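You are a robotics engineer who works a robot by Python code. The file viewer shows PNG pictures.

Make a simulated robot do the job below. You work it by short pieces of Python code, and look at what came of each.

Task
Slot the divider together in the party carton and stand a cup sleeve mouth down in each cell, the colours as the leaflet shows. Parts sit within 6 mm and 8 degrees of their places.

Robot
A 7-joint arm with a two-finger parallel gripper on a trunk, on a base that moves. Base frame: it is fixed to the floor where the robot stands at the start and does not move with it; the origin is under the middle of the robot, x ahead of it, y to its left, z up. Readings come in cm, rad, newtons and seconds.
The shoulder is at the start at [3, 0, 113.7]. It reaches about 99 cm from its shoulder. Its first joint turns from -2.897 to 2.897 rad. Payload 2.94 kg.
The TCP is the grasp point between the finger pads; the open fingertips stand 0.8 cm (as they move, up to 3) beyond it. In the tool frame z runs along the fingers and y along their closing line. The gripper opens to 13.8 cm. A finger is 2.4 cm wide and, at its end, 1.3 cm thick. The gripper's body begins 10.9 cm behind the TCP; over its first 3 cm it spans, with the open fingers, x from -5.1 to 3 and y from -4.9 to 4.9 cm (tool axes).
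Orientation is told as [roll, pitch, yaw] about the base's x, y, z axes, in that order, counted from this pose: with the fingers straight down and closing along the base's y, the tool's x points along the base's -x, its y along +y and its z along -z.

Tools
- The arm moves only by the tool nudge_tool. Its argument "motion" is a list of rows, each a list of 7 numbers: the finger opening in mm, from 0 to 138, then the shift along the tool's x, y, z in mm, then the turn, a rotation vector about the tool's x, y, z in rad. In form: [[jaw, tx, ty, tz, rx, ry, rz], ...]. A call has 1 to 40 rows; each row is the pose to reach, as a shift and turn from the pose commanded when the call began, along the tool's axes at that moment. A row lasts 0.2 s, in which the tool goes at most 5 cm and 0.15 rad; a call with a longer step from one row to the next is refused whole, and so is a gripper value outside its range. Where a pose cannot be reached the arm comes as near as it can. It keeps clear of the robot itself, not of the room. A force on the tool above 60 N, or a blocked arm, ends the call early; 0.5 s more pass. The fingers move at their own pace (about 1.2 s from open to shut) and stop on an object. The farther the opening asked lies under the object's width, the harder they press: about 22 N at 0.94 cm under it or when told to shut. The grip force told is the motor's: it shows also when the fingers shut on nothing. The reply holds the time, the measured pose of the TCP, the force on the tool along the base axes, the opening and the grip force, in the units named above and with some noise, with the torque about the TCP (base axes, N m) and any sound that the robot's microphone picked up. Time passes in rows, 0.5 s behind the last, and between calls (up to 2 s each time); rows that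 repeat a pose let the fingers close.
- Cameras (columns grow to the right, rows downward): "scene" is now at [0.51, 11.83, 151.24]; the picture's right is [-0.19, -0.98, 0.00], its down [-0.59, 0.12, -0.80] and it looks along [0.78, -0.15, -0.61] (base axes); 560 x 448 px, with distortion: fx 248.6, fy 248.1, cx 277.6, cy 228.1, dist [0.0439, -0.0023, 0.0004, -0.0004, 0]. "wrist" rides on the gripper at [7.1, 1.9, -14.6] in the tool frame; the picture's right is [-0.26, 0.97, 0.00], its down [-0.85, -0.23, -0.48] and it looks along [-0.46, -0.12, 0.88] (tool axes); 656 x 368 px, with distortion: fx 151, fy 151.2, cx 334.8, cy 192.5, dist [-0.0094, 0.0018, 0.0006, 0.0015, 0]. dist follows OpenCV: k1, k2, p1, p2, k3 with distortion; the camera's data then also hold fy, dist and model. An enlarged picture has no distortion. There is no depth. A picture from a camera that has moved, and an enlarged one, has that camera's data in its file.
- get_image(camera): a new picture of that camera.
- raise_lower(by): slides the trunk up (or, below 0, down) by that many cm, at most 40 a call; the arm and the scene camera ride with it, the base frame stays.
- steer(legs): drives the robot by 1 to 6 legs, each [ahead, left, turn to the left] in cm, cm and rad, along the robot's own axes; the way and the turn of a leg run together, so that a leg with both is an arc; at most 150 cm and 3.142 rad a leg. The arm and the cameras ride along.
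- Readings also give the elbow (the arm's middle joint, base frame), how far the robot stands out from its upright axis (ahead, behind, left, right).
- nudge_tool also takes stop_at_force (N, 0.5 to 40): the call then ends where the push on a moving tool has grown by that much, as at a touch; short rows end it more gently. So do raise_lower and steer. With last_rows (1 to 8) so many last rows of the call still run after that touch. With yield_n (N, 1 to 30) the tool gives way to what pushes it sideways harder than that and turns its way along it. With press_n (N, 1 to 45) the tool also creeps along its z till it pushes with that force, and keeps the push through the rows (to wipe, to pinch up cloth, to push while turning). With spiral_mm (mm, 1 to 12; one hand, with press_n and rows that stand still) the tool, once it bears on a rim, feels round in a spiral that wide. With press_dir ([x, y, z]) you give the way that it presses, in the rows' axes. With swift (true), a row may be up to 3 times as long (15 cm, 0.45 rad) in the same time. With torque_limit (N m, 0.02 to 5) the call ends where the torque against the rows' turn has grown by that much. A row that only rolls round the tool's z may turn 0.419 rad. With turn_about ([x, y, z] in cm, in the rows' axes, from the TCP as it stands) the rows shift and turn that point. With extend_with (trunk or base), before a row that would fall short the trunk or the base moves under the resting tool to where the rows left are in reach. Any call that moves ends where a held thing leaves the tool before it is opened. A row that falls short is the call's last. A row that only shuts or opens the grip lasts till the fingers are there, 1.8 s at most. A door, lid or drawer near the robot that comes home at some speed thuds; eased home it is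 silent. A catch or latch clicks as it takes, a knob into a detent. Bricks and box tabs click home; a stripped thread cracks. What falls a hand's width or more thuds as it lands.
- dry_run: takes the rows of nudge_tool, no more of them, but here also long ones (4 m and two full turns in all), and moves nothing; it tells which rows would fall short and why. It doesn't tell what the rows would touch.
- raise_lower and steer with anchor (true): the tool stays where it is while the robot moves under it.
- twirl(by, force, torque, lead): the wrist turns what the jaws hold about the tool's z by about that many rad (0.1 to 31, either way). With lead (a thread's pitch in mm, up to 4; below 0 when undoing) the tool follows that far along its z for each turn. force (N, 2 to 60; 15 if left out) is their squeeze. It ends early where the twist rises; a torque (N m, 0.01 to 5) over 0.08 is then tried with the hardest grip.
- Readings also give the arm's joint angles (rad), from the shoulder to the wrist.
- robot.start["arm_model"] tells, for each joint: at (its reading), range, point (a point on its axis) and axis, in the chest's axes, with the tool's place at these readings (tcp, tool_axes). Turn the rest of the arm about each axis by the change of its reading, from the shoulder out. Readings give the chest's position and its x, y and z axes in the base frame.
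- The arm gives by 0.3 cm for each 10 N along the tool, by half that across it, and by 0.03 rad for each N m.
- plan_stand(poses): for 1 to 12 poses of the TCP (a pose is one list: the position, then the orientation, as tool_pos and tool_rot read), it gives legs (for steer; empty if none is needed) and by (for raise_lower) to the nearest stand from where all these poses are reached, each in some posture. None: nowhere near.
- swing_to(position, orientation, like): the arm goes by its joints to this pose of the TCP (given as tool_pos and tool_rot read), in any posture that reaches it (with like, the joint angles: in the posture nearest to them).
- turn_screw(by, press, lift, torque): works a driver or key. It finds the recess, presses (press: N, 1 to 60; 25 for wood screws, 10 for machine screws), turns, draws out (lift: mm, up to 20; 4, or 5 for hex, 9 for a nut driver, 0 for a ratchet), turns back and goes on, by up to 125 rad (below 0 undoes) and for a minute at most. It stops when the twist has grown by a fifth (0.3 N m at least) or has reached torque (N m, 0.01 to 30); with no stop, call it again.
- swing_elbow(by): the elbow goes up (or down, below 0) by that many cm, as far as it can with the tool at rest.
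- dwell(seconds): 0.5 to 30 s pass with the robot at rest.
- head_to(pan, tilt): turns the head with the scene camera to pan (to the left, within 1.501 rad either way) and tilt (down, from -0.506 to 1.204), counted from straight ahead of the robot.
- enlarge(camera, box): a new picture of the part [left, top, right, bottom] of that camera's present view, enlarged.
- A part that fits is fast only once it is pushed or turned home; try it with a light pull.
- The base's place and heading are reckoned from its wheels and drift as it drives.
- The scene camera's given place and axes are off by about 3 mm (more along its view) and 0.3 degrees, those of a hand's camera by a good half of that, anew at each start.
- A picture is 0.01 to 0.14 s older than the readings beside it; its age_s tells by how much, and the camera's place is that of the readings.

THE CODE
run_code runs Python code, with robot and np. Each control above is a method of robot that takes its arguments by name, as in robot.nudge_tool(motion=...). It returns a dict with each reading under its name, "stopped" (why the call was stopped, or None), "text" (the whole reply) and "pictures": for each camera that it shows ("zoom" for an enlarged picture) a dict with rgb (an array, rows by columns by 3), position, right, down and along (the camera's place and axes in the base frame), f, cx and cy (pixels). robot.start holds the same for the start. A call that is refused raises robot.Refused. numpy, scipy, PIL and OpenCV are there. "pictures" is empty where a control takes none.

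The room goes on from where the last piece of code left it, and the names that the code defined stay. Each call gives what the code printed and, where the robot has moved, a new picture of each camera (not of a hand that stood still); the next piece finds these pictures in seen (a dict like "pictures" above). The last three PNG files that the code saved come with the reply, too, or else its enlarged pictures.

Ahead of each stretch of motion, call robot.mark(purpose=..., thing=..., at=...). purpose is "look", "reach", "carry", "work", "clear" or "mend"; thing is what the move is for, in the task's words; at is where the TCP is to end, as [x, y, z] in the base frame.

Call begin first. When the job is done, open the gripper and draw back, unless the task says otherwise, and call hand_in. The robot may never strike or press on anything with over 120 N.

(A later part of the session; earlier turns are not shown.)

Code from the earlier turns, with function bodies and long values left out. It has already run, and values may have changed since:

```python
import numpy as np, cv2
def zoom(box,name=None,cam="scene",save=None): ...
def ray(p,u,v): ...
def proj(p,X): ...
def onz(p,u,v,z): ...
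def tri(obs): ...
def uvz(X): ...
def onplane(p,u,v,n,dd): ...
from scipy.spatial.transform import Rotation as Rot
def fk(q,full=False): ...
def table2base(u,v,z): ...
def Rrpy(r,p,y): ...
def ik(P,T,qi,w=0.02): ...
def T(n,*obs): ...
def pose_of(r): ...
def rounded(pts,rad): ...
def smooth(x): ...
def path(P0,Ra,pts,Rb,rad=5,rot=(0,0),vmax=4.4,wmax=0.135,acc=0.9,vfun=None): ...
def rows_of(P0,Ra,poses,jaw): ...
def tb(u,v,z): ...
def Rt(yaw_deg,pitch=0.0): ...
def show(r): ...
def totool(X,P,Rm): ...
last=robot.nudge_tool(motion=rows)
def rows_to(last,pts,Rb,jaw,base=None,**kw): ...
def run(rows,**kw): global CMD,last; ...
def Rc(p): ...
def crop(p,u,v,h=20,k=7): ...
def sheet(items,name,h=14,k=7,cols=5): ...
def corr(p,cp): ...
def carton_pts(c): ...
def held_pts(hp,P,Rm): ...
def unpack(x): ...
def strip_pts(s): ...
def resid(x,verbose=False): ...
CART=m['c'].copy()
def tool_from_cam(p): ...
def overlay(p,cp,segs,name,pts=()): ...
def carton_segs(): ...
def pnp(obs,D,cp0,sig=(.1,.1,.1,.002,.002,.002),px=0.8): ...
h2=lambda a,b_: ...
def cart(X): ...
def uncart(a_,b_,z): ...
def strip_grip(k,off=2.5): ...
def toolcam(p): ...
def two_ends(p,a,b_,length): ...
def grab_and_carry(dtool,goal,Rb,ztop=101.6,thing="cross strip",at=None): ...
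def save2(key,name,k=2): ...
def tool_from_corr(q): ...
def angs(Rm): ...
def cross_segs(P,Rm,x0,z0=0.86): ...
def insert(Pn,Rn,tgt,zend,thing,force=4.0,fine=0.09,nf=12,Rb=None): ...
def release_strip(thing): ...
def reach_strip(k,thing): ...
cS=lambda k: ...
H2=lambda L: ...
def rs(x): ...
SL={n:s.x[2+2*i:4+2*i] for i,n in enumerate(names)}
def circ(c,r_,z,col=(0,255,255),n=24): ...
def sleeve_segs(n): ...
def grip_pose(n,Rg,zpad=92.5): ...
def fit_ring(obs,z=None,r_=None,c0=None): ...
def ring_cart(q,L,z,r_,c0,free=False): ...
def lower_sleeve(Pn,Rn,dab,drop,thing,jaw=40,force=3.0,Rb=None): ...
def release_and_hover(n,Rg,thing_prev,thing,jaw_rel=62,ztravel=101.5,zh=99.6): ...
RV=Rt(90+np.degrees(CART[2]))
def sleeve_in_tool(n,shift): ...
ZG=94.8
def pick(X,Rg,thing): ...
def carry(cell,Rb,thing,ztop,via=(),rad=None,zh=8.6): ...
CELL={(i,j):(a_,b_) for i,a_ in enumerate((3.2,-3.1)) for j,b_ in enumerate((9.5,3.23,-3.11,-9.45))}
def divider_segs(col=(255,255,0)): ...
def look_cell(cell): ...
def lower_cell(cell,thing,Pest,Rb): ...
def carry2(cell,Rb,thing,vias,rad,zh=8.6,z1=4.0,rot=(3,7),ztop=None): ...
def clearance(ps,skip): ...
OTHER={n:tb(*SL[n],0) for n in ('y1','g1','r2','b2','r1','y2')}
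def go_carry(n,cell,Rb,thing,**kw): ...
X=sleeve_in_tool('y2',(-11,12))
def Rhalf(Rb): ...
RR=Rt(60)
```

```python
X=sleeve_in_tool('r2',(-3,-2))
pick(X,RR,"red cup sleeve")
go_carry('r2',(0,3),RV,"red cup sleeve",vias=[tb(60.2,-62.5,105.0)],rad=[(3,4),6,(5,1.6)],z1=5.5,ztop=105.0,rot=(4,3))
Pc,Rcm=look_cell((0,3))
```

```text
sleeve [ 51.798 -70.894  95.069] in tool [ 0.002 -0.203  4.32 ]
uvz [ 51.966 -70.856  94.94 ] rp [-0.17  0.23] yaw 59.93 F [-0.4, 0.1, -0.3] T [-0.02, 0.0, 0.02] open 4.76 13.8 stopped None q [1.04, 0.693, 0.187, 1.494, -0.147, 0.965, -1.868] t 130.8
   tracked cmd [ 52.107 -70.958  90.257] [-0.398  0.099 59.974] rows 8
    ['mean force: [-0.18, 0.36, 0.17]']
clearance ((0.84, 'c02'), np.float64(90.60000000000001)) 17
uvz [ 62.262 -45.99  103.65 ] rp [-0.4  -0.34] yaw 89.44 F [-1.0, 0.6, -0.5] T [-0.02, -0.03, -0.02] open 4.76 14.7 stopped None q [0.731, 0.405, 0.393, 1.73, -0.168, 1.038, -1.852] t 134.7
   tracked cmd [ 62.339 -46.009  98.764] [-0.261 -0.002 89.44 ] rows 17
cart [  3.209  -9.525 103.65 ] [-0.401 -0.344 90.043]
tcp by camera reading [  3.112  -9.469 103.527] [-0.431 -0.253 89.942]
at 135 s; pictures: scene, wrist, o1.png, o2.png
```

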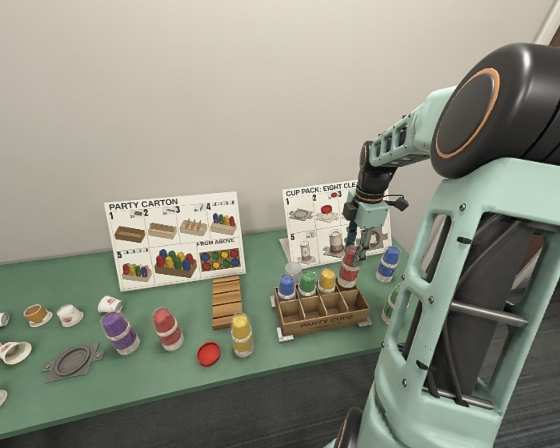

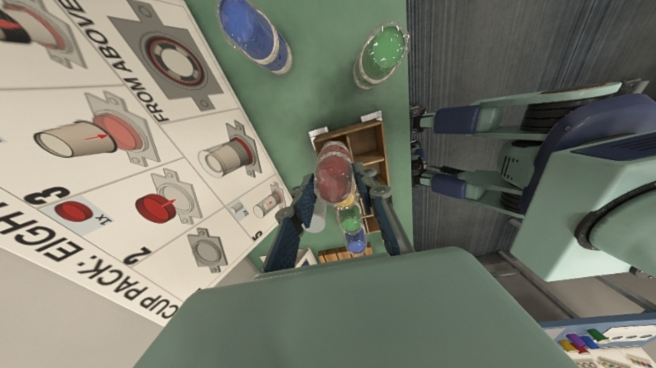

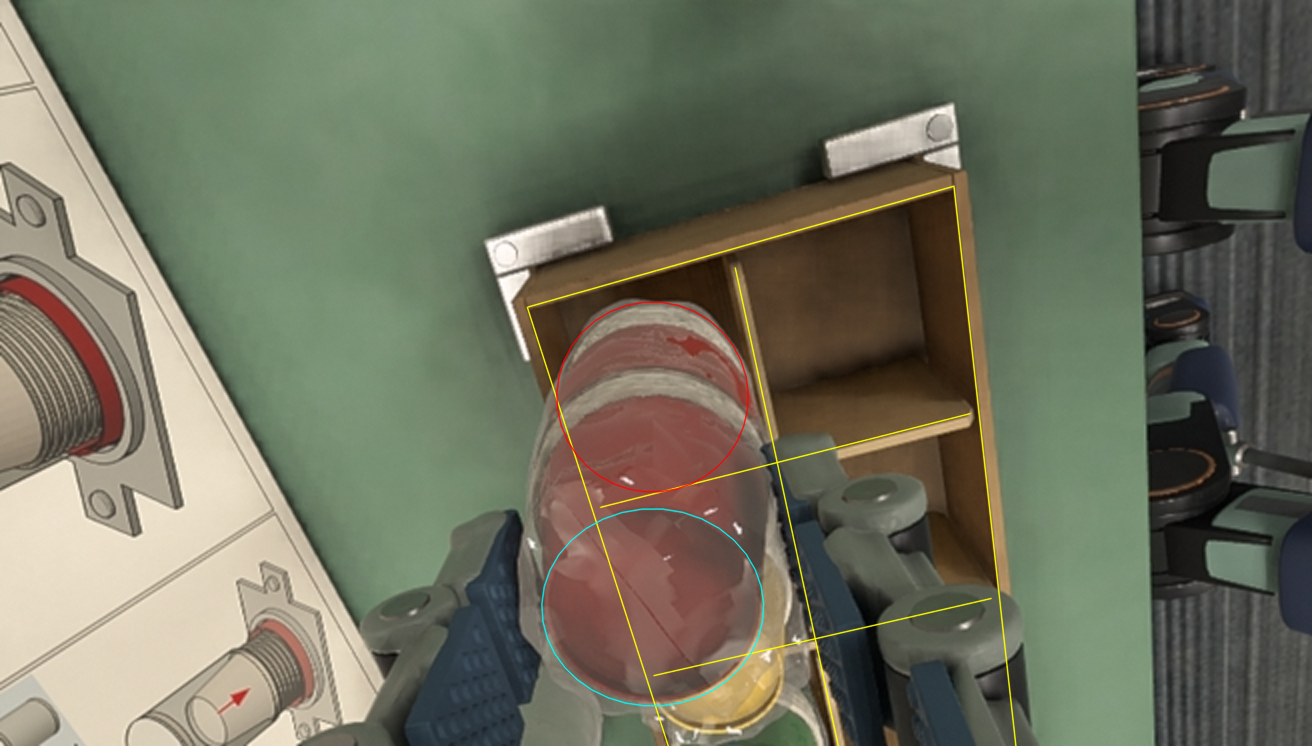

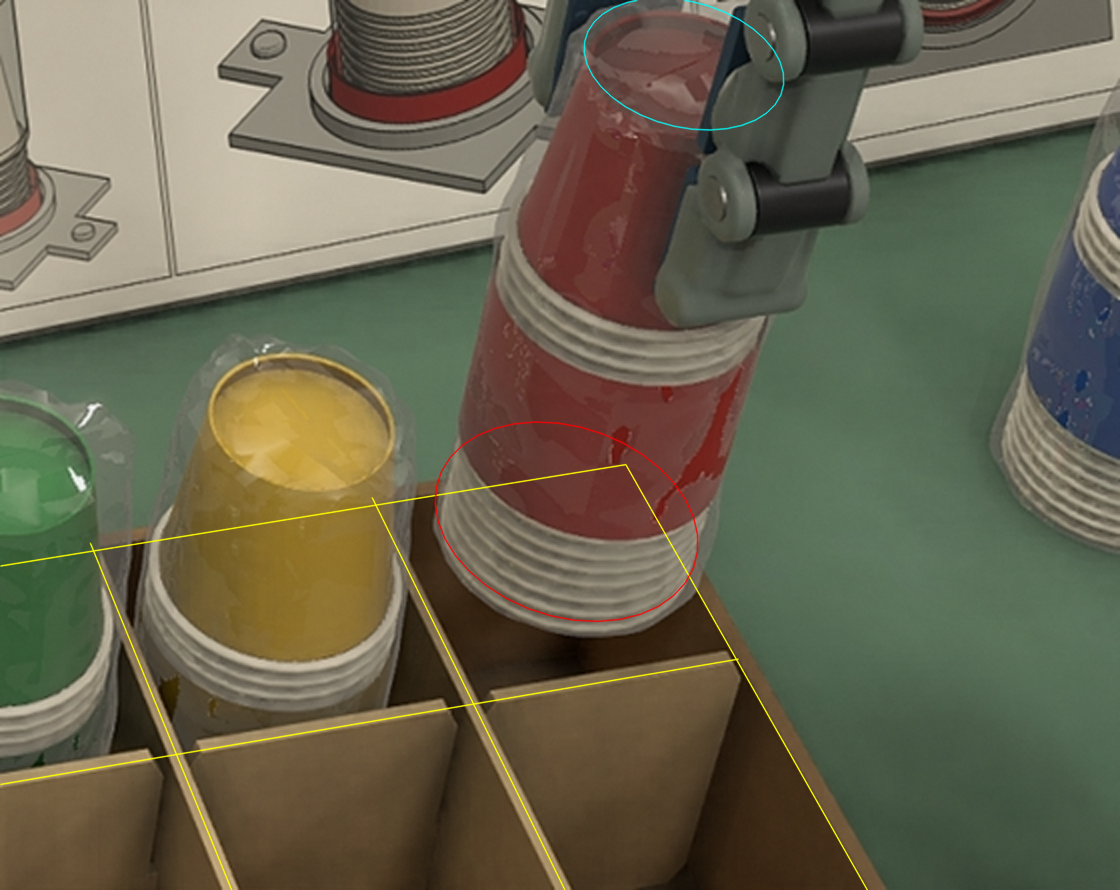

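```python
print(cart(Pc+Rcm@[0,0,12.7]))
def mouth_est(Pc,Rcm,da=0,db=0):
    c_=cart(Pc+Rcm@[0,0,12.7*0.5]); return uncart(c_[0]+da,c_[1]+db,103.4)
lower_cell((0,3),"red cup sleeve",mouth_est(Pc,Rcm,-0.04,-0.08),Rhalf(RV))
RF=Rt(np.degrees(CART[2]))
release_and_hover('g1',Rt(30),"red cup sleeve","green cup sleeve")
zoom([262,255,382,345],'xs'); save2('xs','o2.png')
```

```text
[ 3.208 -9.413 90.827]
uvz [ 62.198 -45.771  95.41 ] rp [0.17 0.17] yaw 89.38 F [-0.9, 0.0, 0.0] T [0.0, 0.01, -0.04] open 4.76 14.5 stopped stopped in row 15: the force on the tool changed by as much as was asked; the commanded pose now lies on the row's line, as far along as the tool got q [0.689, 0.524, 0.354, 1.808, -0.236, 0.853, -1.792] t 139.3
   tracked cmd [ 62.396 -45.993  89.613] [-0.06   0.17  89.418] rows 22
    ["stopped in row 15: the force on the tool changed by as much as was asked; the commanded pose now lies on the row's line, as far along as the tool got"]
cart [ 3.143 -9.307 95.41 ] [ 0.172  0.172 89.985] expected z 95.14999999999999
uvz [ 62.198 -45.771  95.41 ] rp [0.17 0.17] yaw 89.38 F [-0.1, 0.0, -0.2] T [0.01, -0.01, 0.04] open 6.16 0.0 stopped None q [0.689, 0.524, 0.354, 1.808, -0.236, 0.853, -1.792] t 140.8
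   tracked cmd [ 62.396 -45.993  89.613] [-0.06   0.17  89.418] rows 2
    ['mean force: [-0.09, -0.01, 0.05]']
uvz [ 52.593 -57.563  99.71 ] rp [ 0.06 -0.4 ] yaw 30.31 F [-0.7, -0.7, 0.6] T [-0.01, 0.01, 0.0] open 6.77 0.1 stopped None q [0.831, 0.393, 0.113, 1.84, -0.045, 0.909, -1.236] t 144.0
   tracked cmd [ 52.612 -57.736  93.764] [-0.117 -0.201 30.037] rows 15
[ 52.424 -57.508  99.6  ]
at 144 s; pictures: scene, wrist, o1.png, o2.png
```

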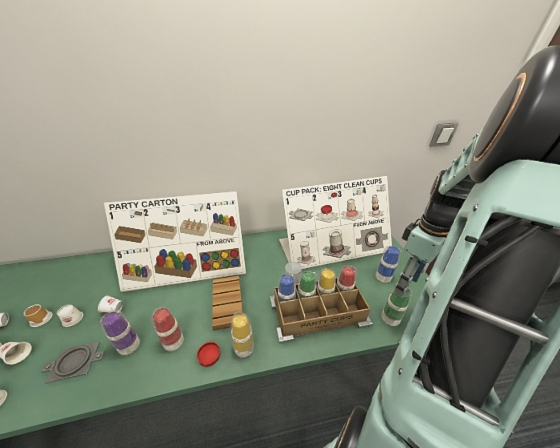

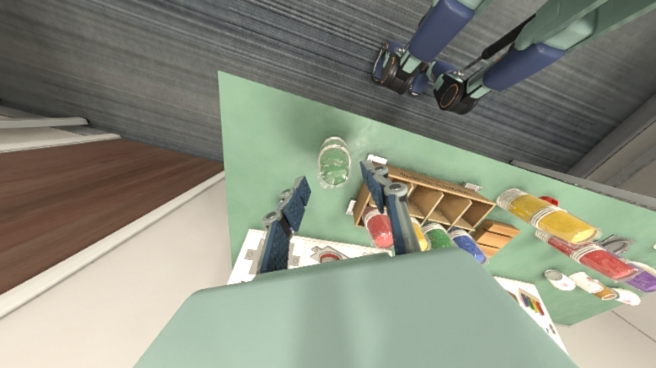

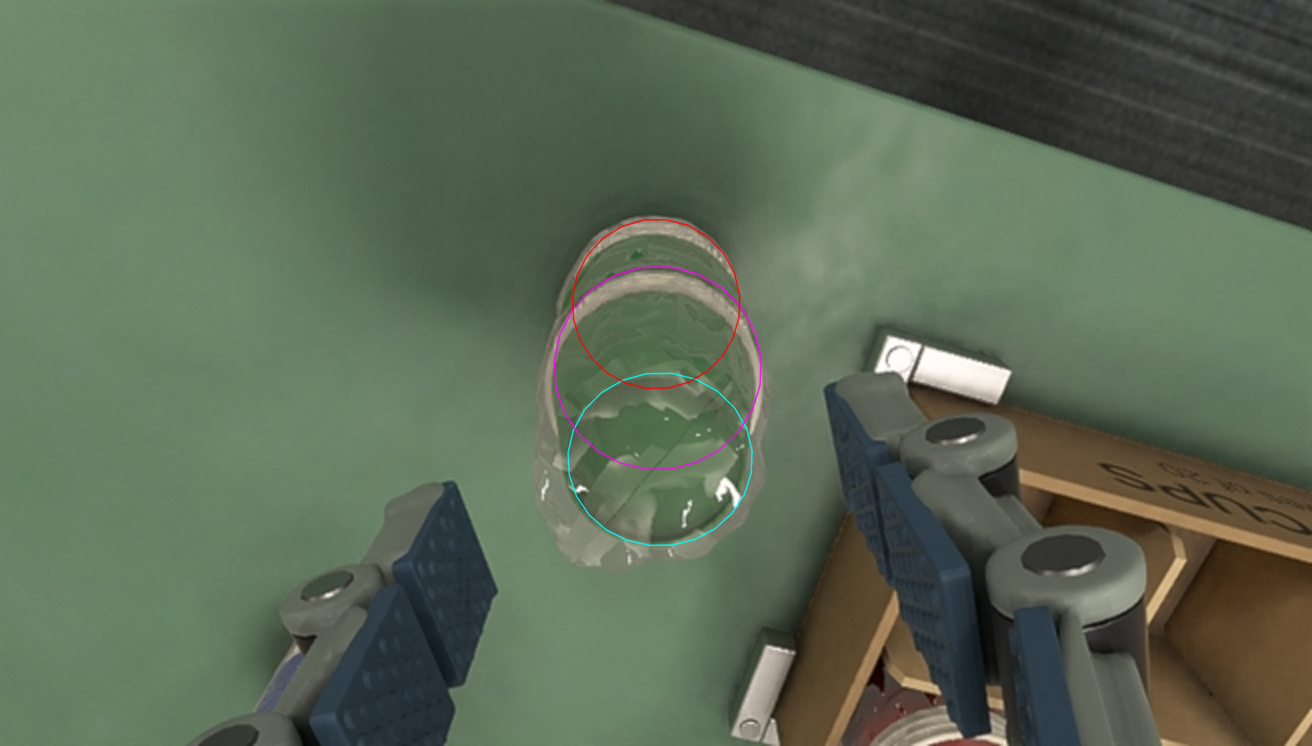

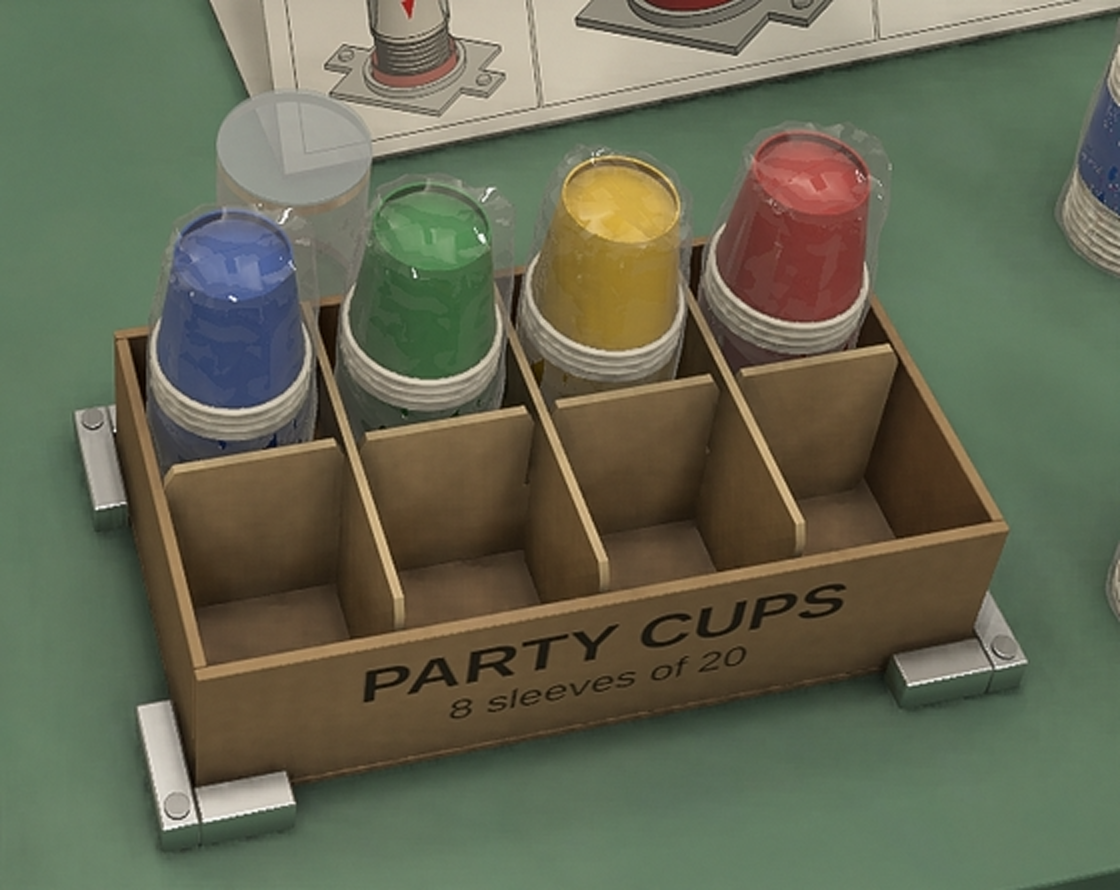

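```python
X=sleeve_in_tool('g1',(-4,0))
pick(X,Rt(30),"green cup sleeve")
CELL[1,0]=(-3.05,9.5); CELL[1,1]=(-3.06,3.23); CELL[1,2]=(-3.08,-3.11); CELL[1,3]=(-3.1,-9.45)
go_carry('g1',(1,2),RF,"green cup sleeve",vias=[],rad=[(3,4.5),(5,1.6)],z1=10.3,ztop=105.1,rot=(4,2))
Pc,Rcm=look_cell((1,2))
```

```text
sleeve [ 52.662 -57.462  95.069] in tool [-0.078  0.048  4.642]
uvz [ 52.628 -57.502  94.7  ] rp [-0.17  0.  ] yaw 29.79 F [-0.3, -0.1, 0.1] T [-0.02, 0.06, -0.03] open 4.83 16.6 stopped None q [0.813, 0.475, 0.101, 1.883, -0.068, 0.784, -1.206] t 146.2
   tracked cmd [ 52.674 -57.657  88.853] [-0.175  0.2   29.726] rows 8
    ['mean force: [0.01, -0.01, -0.11]']
clearance ((0.78, 'c02'), np.float64(90.6)) 16
uvz [ 55.941 -39.68  103.25 ] rp [0.   0.11] yaw -0.46 F [-1.3, 0.6, -0.2] T [0.0, -0.01, -0.02] open 4.83 16.8 stopped None q [0.469, 0.188, 0.15, 2.018, -0.037, 0.939, -0.302] t 149.8
   tracked cmd [ 56.135 -39.652  97.511] [-0.104  0.17  -0.672] rows 16
cart [ -3.178  -3.282 103.25 ] [-0.     0.115  0.145]
tcp by camera reading [ -3.081  -3.276 103.219] [-0.114  0.127  0.092]
at 150 s; pictures: scene, wrist, o1.png, o2.png
```

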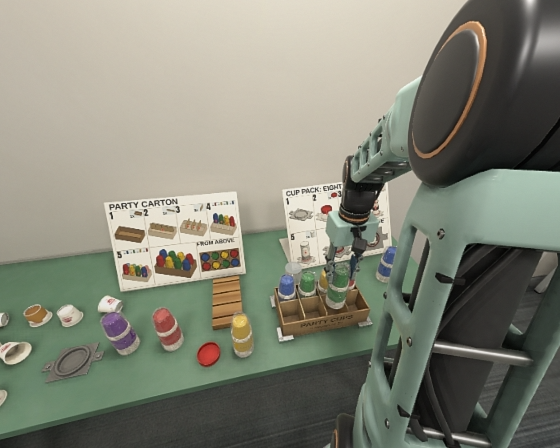

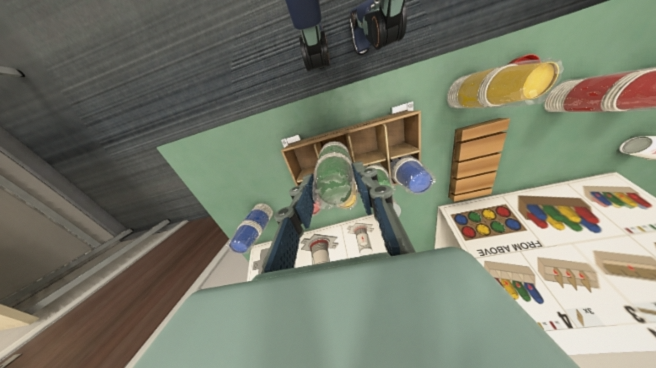

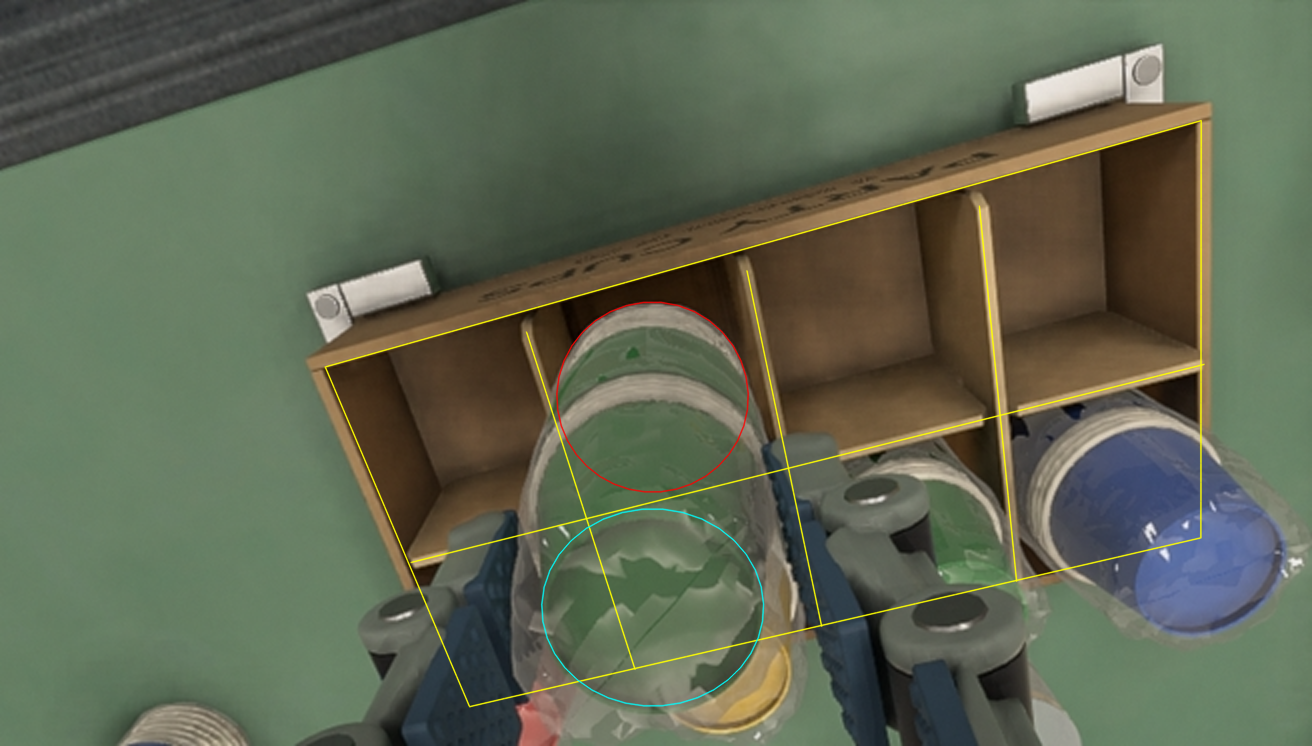

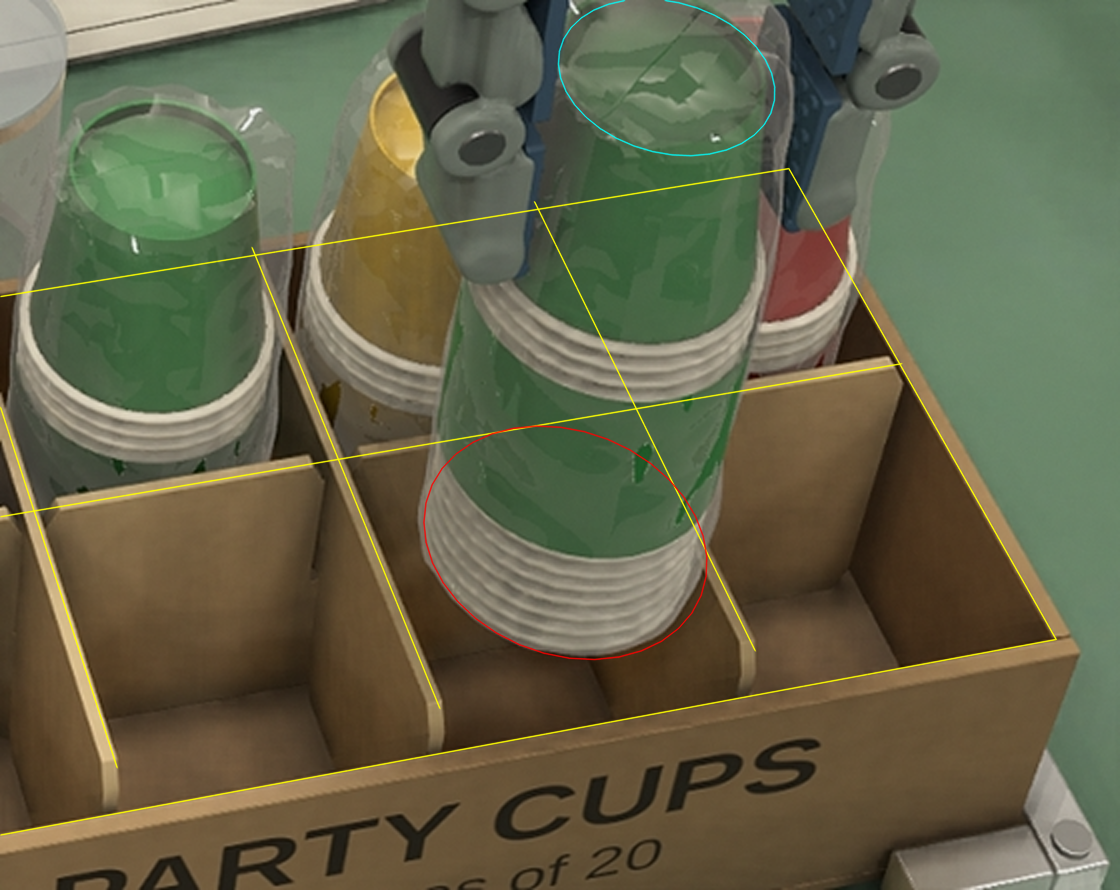

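```python
lower_cell((1,2),"green cup sleeve",mouth_est(Pc,Rcm,0.02,0.0),Rhalf(RF))
RD=Rt(45+np.degrees(CART[2]))
release_and_hover('b2',RD,"green cup sleeve","blue cup sleeve")
zoom([262,255,382,345],'xs'); save2('xs','o2.png')
```

```text
uvz [ 55.948 -39.338  95.02 ] rp [-0.11  0.11] yaw -0.46 F [0.5, -0.2, 0.1] T [0.0, -0.01, 0.02] open 4.83 16.6 stopped stopped in row 20: the force on the tool changed by as much as was asked; the commanded pose now lies on the row's line, as far along as the tool got q [0.447, 0.33, 0.134, 2.108, -0.068, 0.709, -0.271] t 155.4
   tracked cmd [ 56.125 -39.49   88.761] [-0.104  0.113 -0.744] rows 21
    ["stopped in row 20: the force on the tool changed by as much as was asked; the commanded pose now lies on the row's line, as far along as the tool got"]
cart [-3.175 -2.94  95.02 ] [-0.115  0.115  0.145] expected z 95.14999999999999
uvz [ 55.938 -39.334  95.02 ] rp [-0.11  0.11] yaw -1.03 F [-0.4, -0.2, -0.7] T [-0.01, -0.03, -0.01] open 6.23 0.1 stopped None q [0.445, 0.33, 0.133, 2.108, -0.068, 0.709, -0.262] t 156.6
   tracked cmd [ 56.125 -39.49   88.761] [-0.104  0.113 -0.744] rows 2
    ['mean force: [0.18, -0.12, 0.07]']
uvz [ 68.256 -64.291  99.55 ] rp [ 0.4  -0.06] yaw 44.46 F [-0.3, -0.5, 0.1] T [0.01, 0.0, 0.02] open 6.83 0.0 stopped None q [0.745, 0.848, 0.192, 1.068, -0.148, 1.244, -1.354] t 159.9
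   tracked cmd [ 68.237 -64.407  93.336] [ 0.006 -0.009 44.683] rows 15
[ 67.926 -64.311  99.6  ]
at 160 s; pictures: scene, wrist, o1.png, o2.png
```

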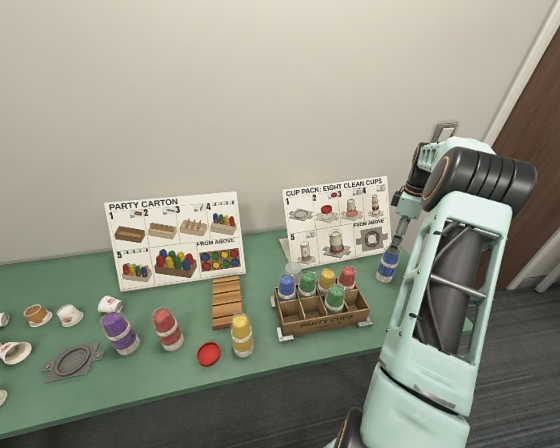

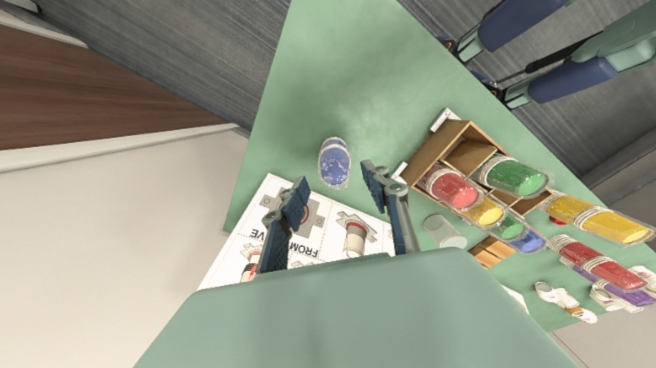

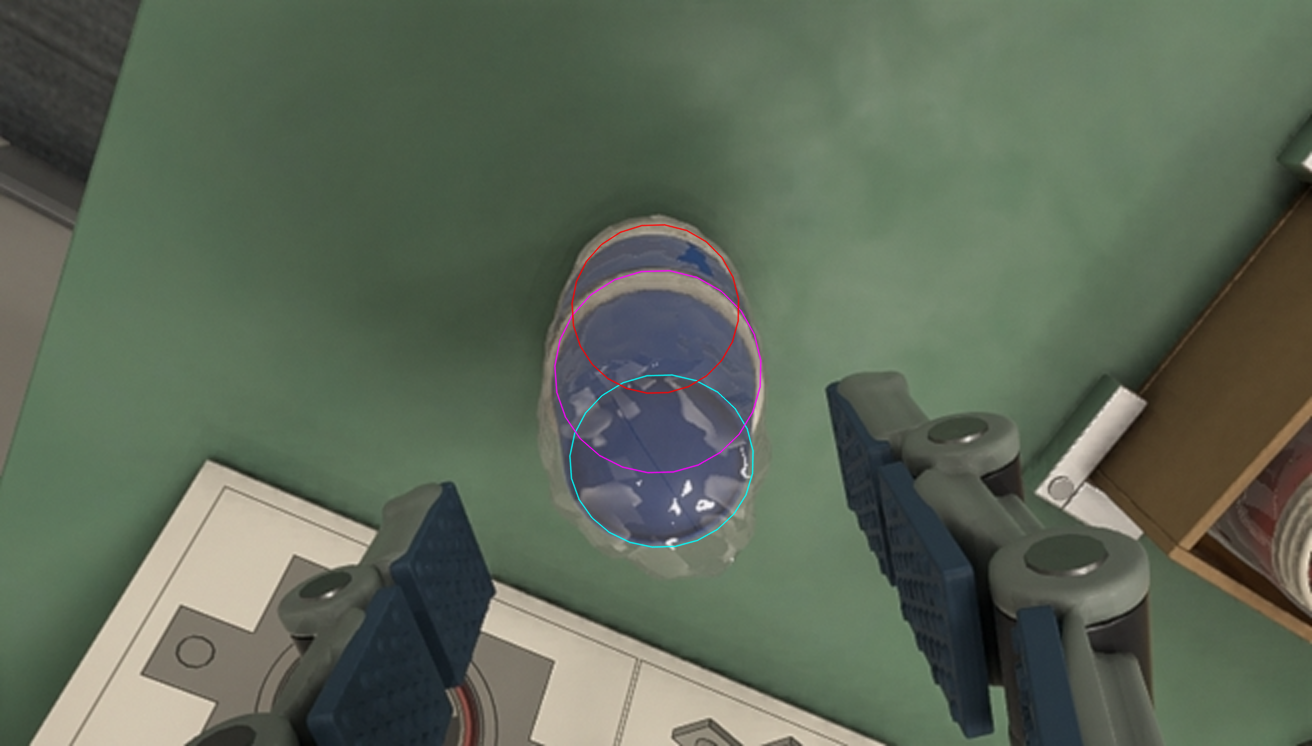

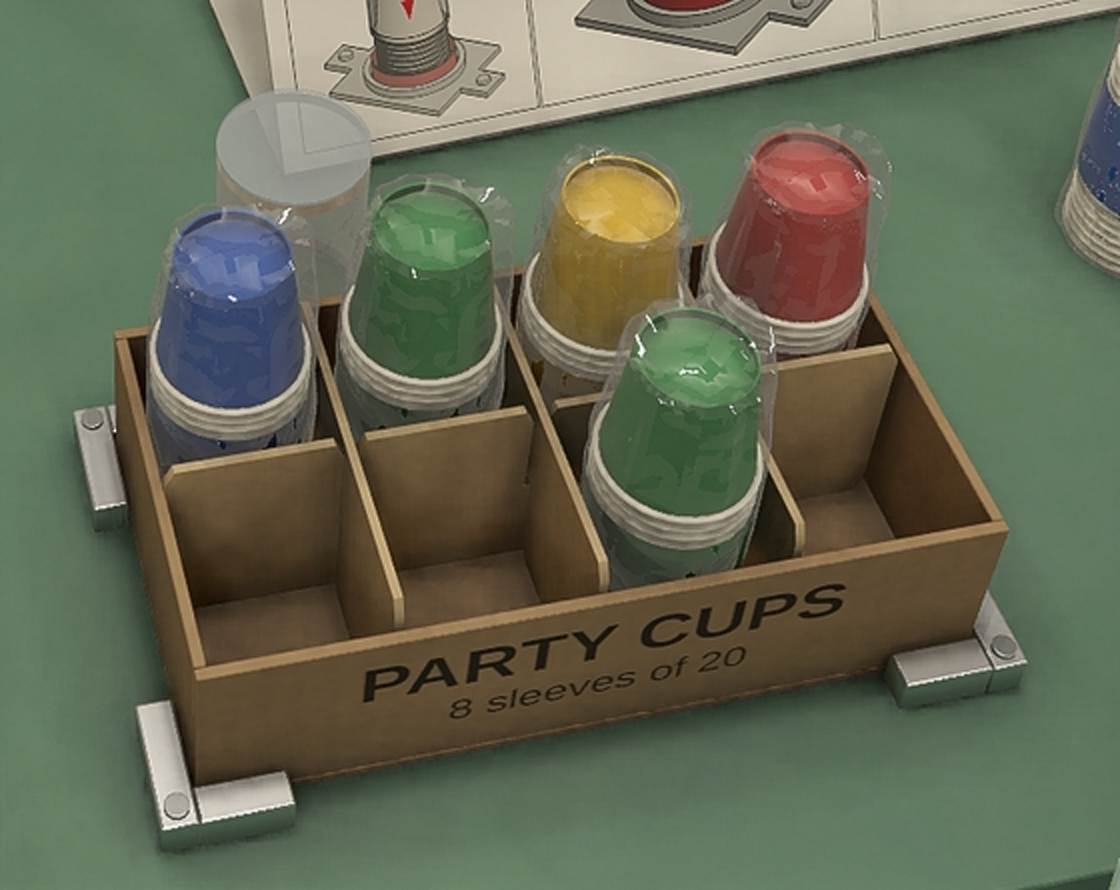

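```python
X=sleeve_in_tool('b2',(-3,-3))
pick(X,RD,"blue cup sleeve")
go_carry('b2',(1,3),RD,"blue cup sleeve",vias=[tb(56.2,-54.5,105.0)],rad=[(3,4),(7,4),(4,1.6)],z1=5.5,ztop=105.0,rot=(4,3))
Pc,Rcm=look_cell((1,3))
```

```text
sleeve [ 68.155 -64.178  95.069] in tool [-0.003  0.12   4.482]
uvz [ 68.028 -64.352  94.77 ] rp [-0.17  0.23] yaw 44.46 F [-0.2, -1.3, -0.6] T [-0.02, 0.03, -0.01] open 4.81 15.2 stopped None q [0.744, 0.883, 0.183, 1.143, -0.159, 1.124, -1.344] t 162.2
   tracked cmd [ 68.156 -64.32   88.585] [-0.395  0.048 44.618] rows 8
    ['mean force: [-0.25, 0.37, -0.04]']
clearance ((0.8, 'c03'), np.float64(90.60000000000001)) 17
uvz [ 55.645 -45.779 103.36 ] rp [ 0.11 -0.11] yaw 44.52 F [0.2, 0.0, 0.4] T [0.0, -0.02, 0.0] open 4.81 15.3 stopped None q [0.702, 0.246, 0.258, 1.939, -0.073, 0.965, -1.196] t 166.1
   tracked cmd [ 55.989 -45.845  97.145] [-0.223 -0.181 44.553] rows 17
cart [ -3.41   -9.384 103.36 ] [ 0.115 -0.115 45.123]
tcp by camera reading [ -3.217  -9.432 103.325] [ 0.009 -0.134 45.145]
at 166 s; pictures: scene, wrist, o1.png, o2.png
```

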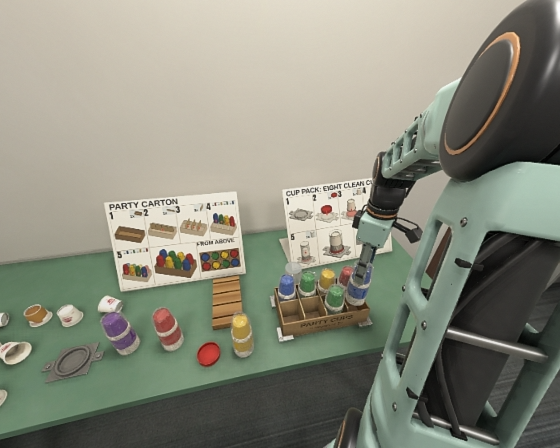

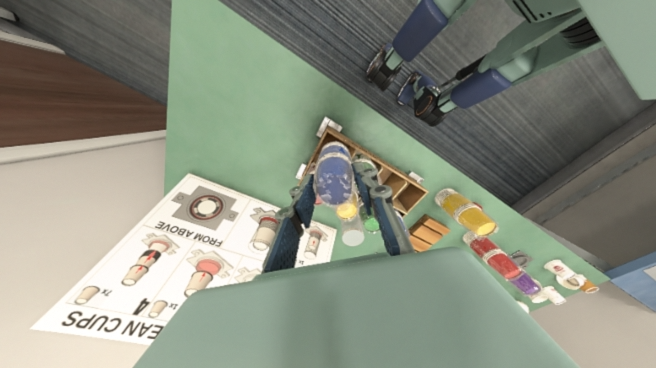

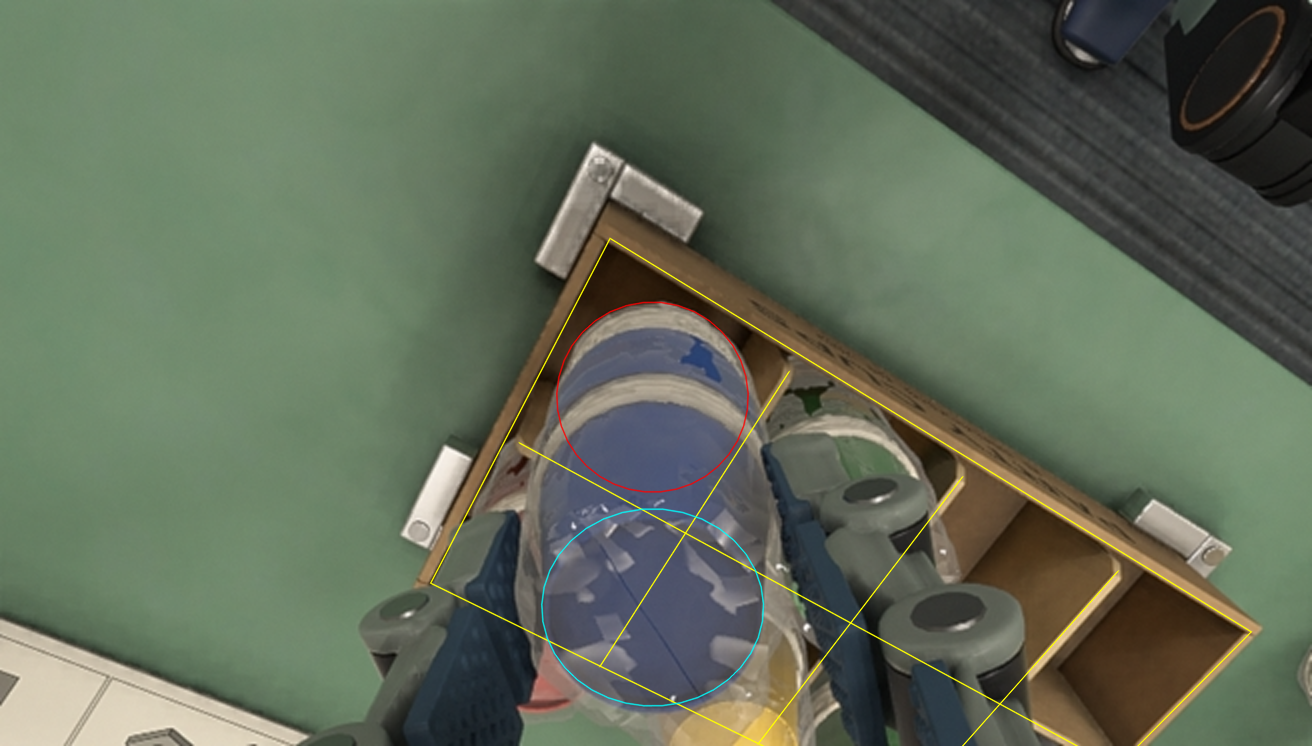

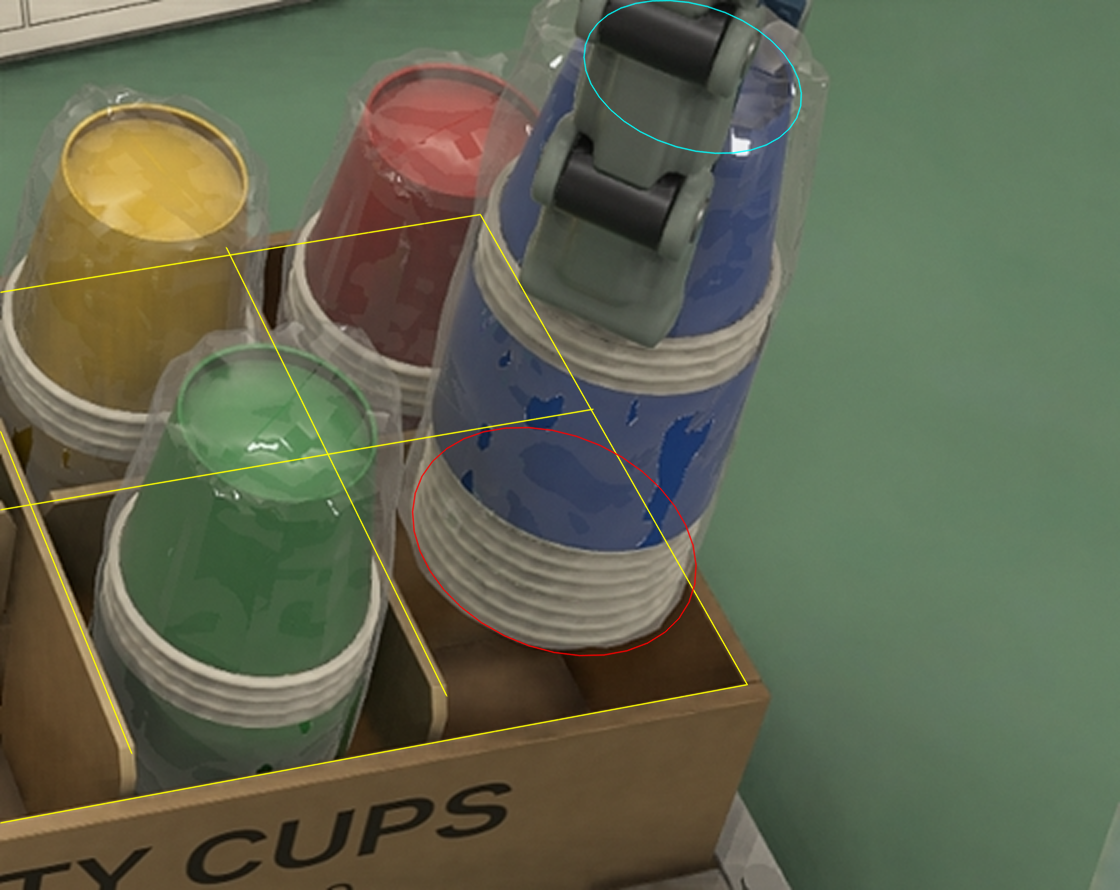

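```python
lower_cell((1,3),"blue cup sleeve",mouth_est(Pc,Rcm,0.02,0.0),Rhalf(RD))
zoom([305,255,385,330],'xs'); save2('xs','o2.png'); zoom([270,100,420,230],'xb',cam='wrist'); save2('xb','o1.png')
```

```text
uvz [ 55.874 -45.827  95.22 ] rp [ 0.   -0.06] yaw 44.63 F [-0.4, -0.5, 0.8] T [0.01, -0.01, 0.03] open 4.81 15.0 stopped stopped in row 18: the force on the tool changed by as much as was asked; the commanded pose now lies on the row's line, as far along as the tool got q [0.672, 0.389, 0.23, 2.019, -0.126, 0.747, -1.152] t 171.3
   tracked cmd [ 56.12  -45.905  88.286] [-0.28  -0.124 44.492] rows 21
    ["stopped in row 18: the force on the tool changed by as much as was asked; the commanded pose now lies on the row's line, as far along as the tool got"]
cart [-3.181 -9.429 95.22 ] [-0.    -0.057 45.237] expected z 95.14999999999999
at 171 s; pictures: scene, wrist, o2.png, o1.png
```

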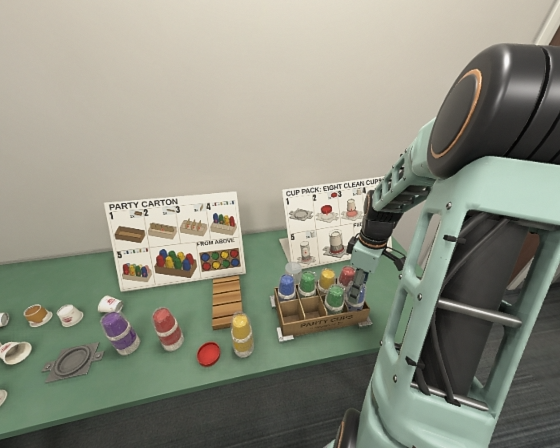

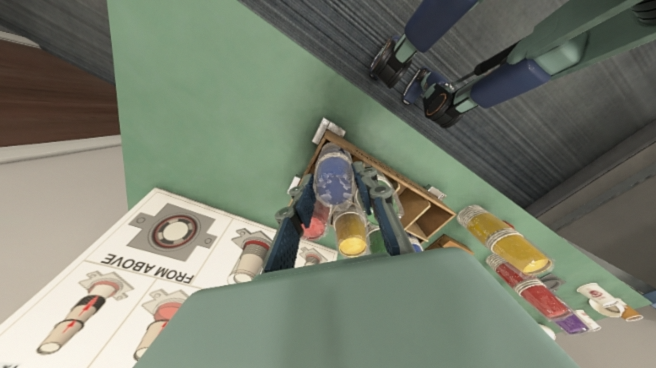

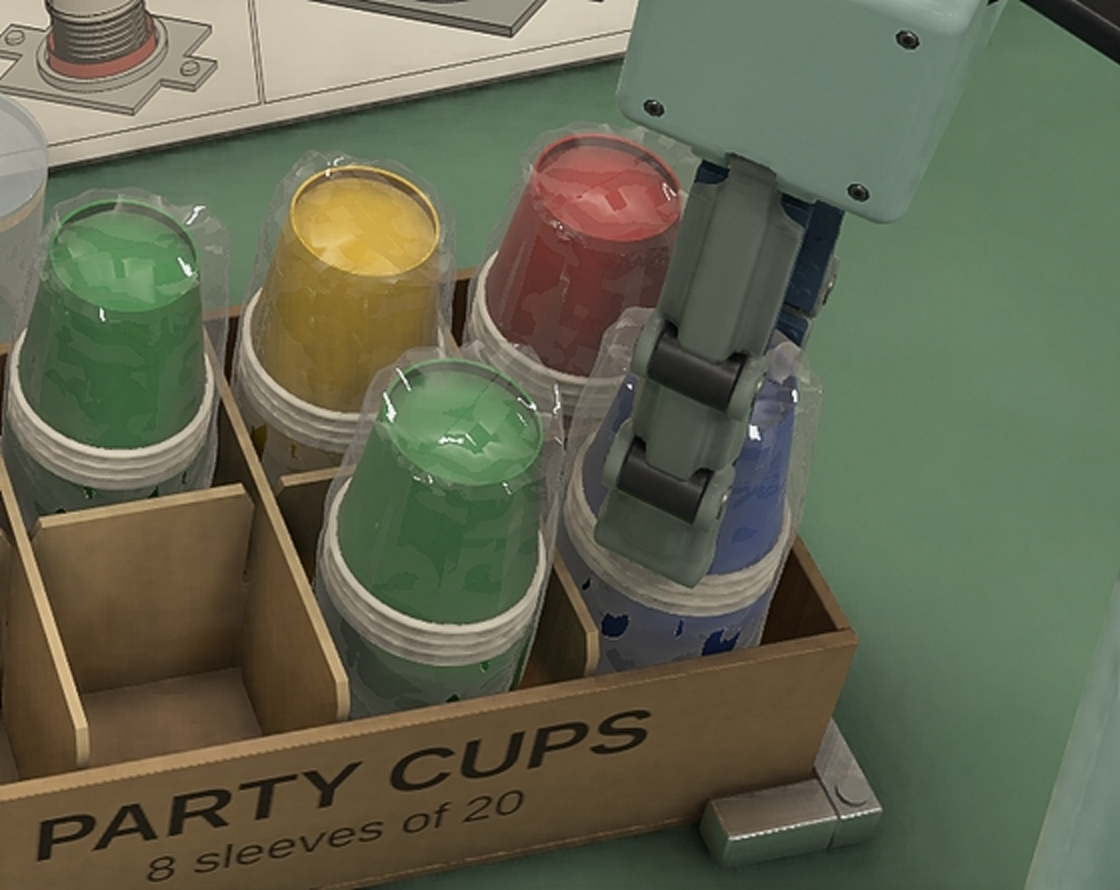

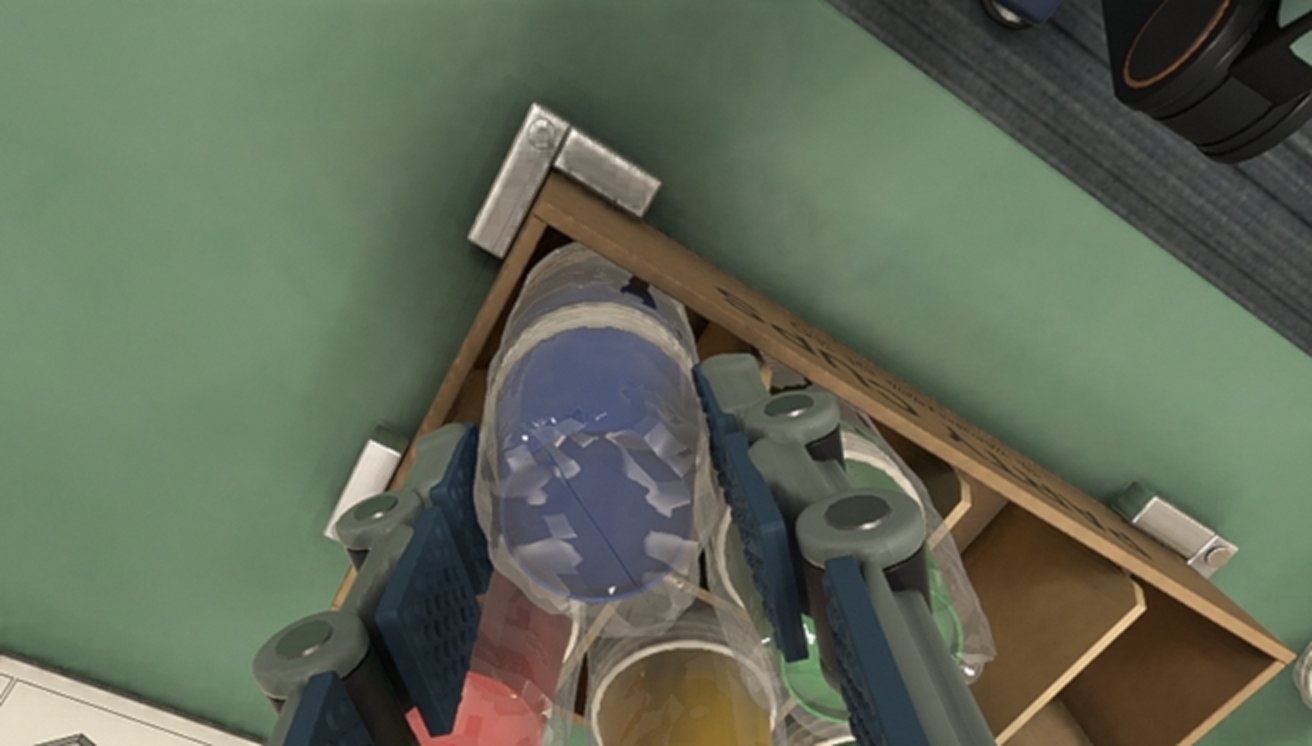

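```python
release_and_hover('r1',Rt(25),"blue cup sleeve","red cup sleeve")
```

```text
uvz [ 55.874 -45.827  95.22 ] rp [ 0.   -0.06] yaw 44.63 F [0.8, -0.8, -0.6] T [-0.01, 0.02, 0.01] open 6.2 0.2 stopped None q [0.672, 0.389, 0.23, 2.019, -0.126, 0.747, -1.152] t 172.5
   tracked cmd [ 56.12  -45.905  88.286] [-0.28  -0.124 44.492] rows 2
    ['mean force: [0.21, -0.03, 0.08]']
uvz [58.686  6.858 99.36 ] rp [0. 0.] yaw 24.92 F [-0.6, -0.5, 0.6] T [0.03, -0.01, 0.03] open 6.81 0.0 stopped None q [-0.354, 0.569, 0.463, 1.628, -0.288, 1.012, 0.463] t 177.2
   tracked cmd [58.865  6.757 92.537] [-0.241 -0.157 24.857] rows 21
[58.506  6.83  99.6  ]
at 177 s; pictures: scene, wrist, o1.png
```

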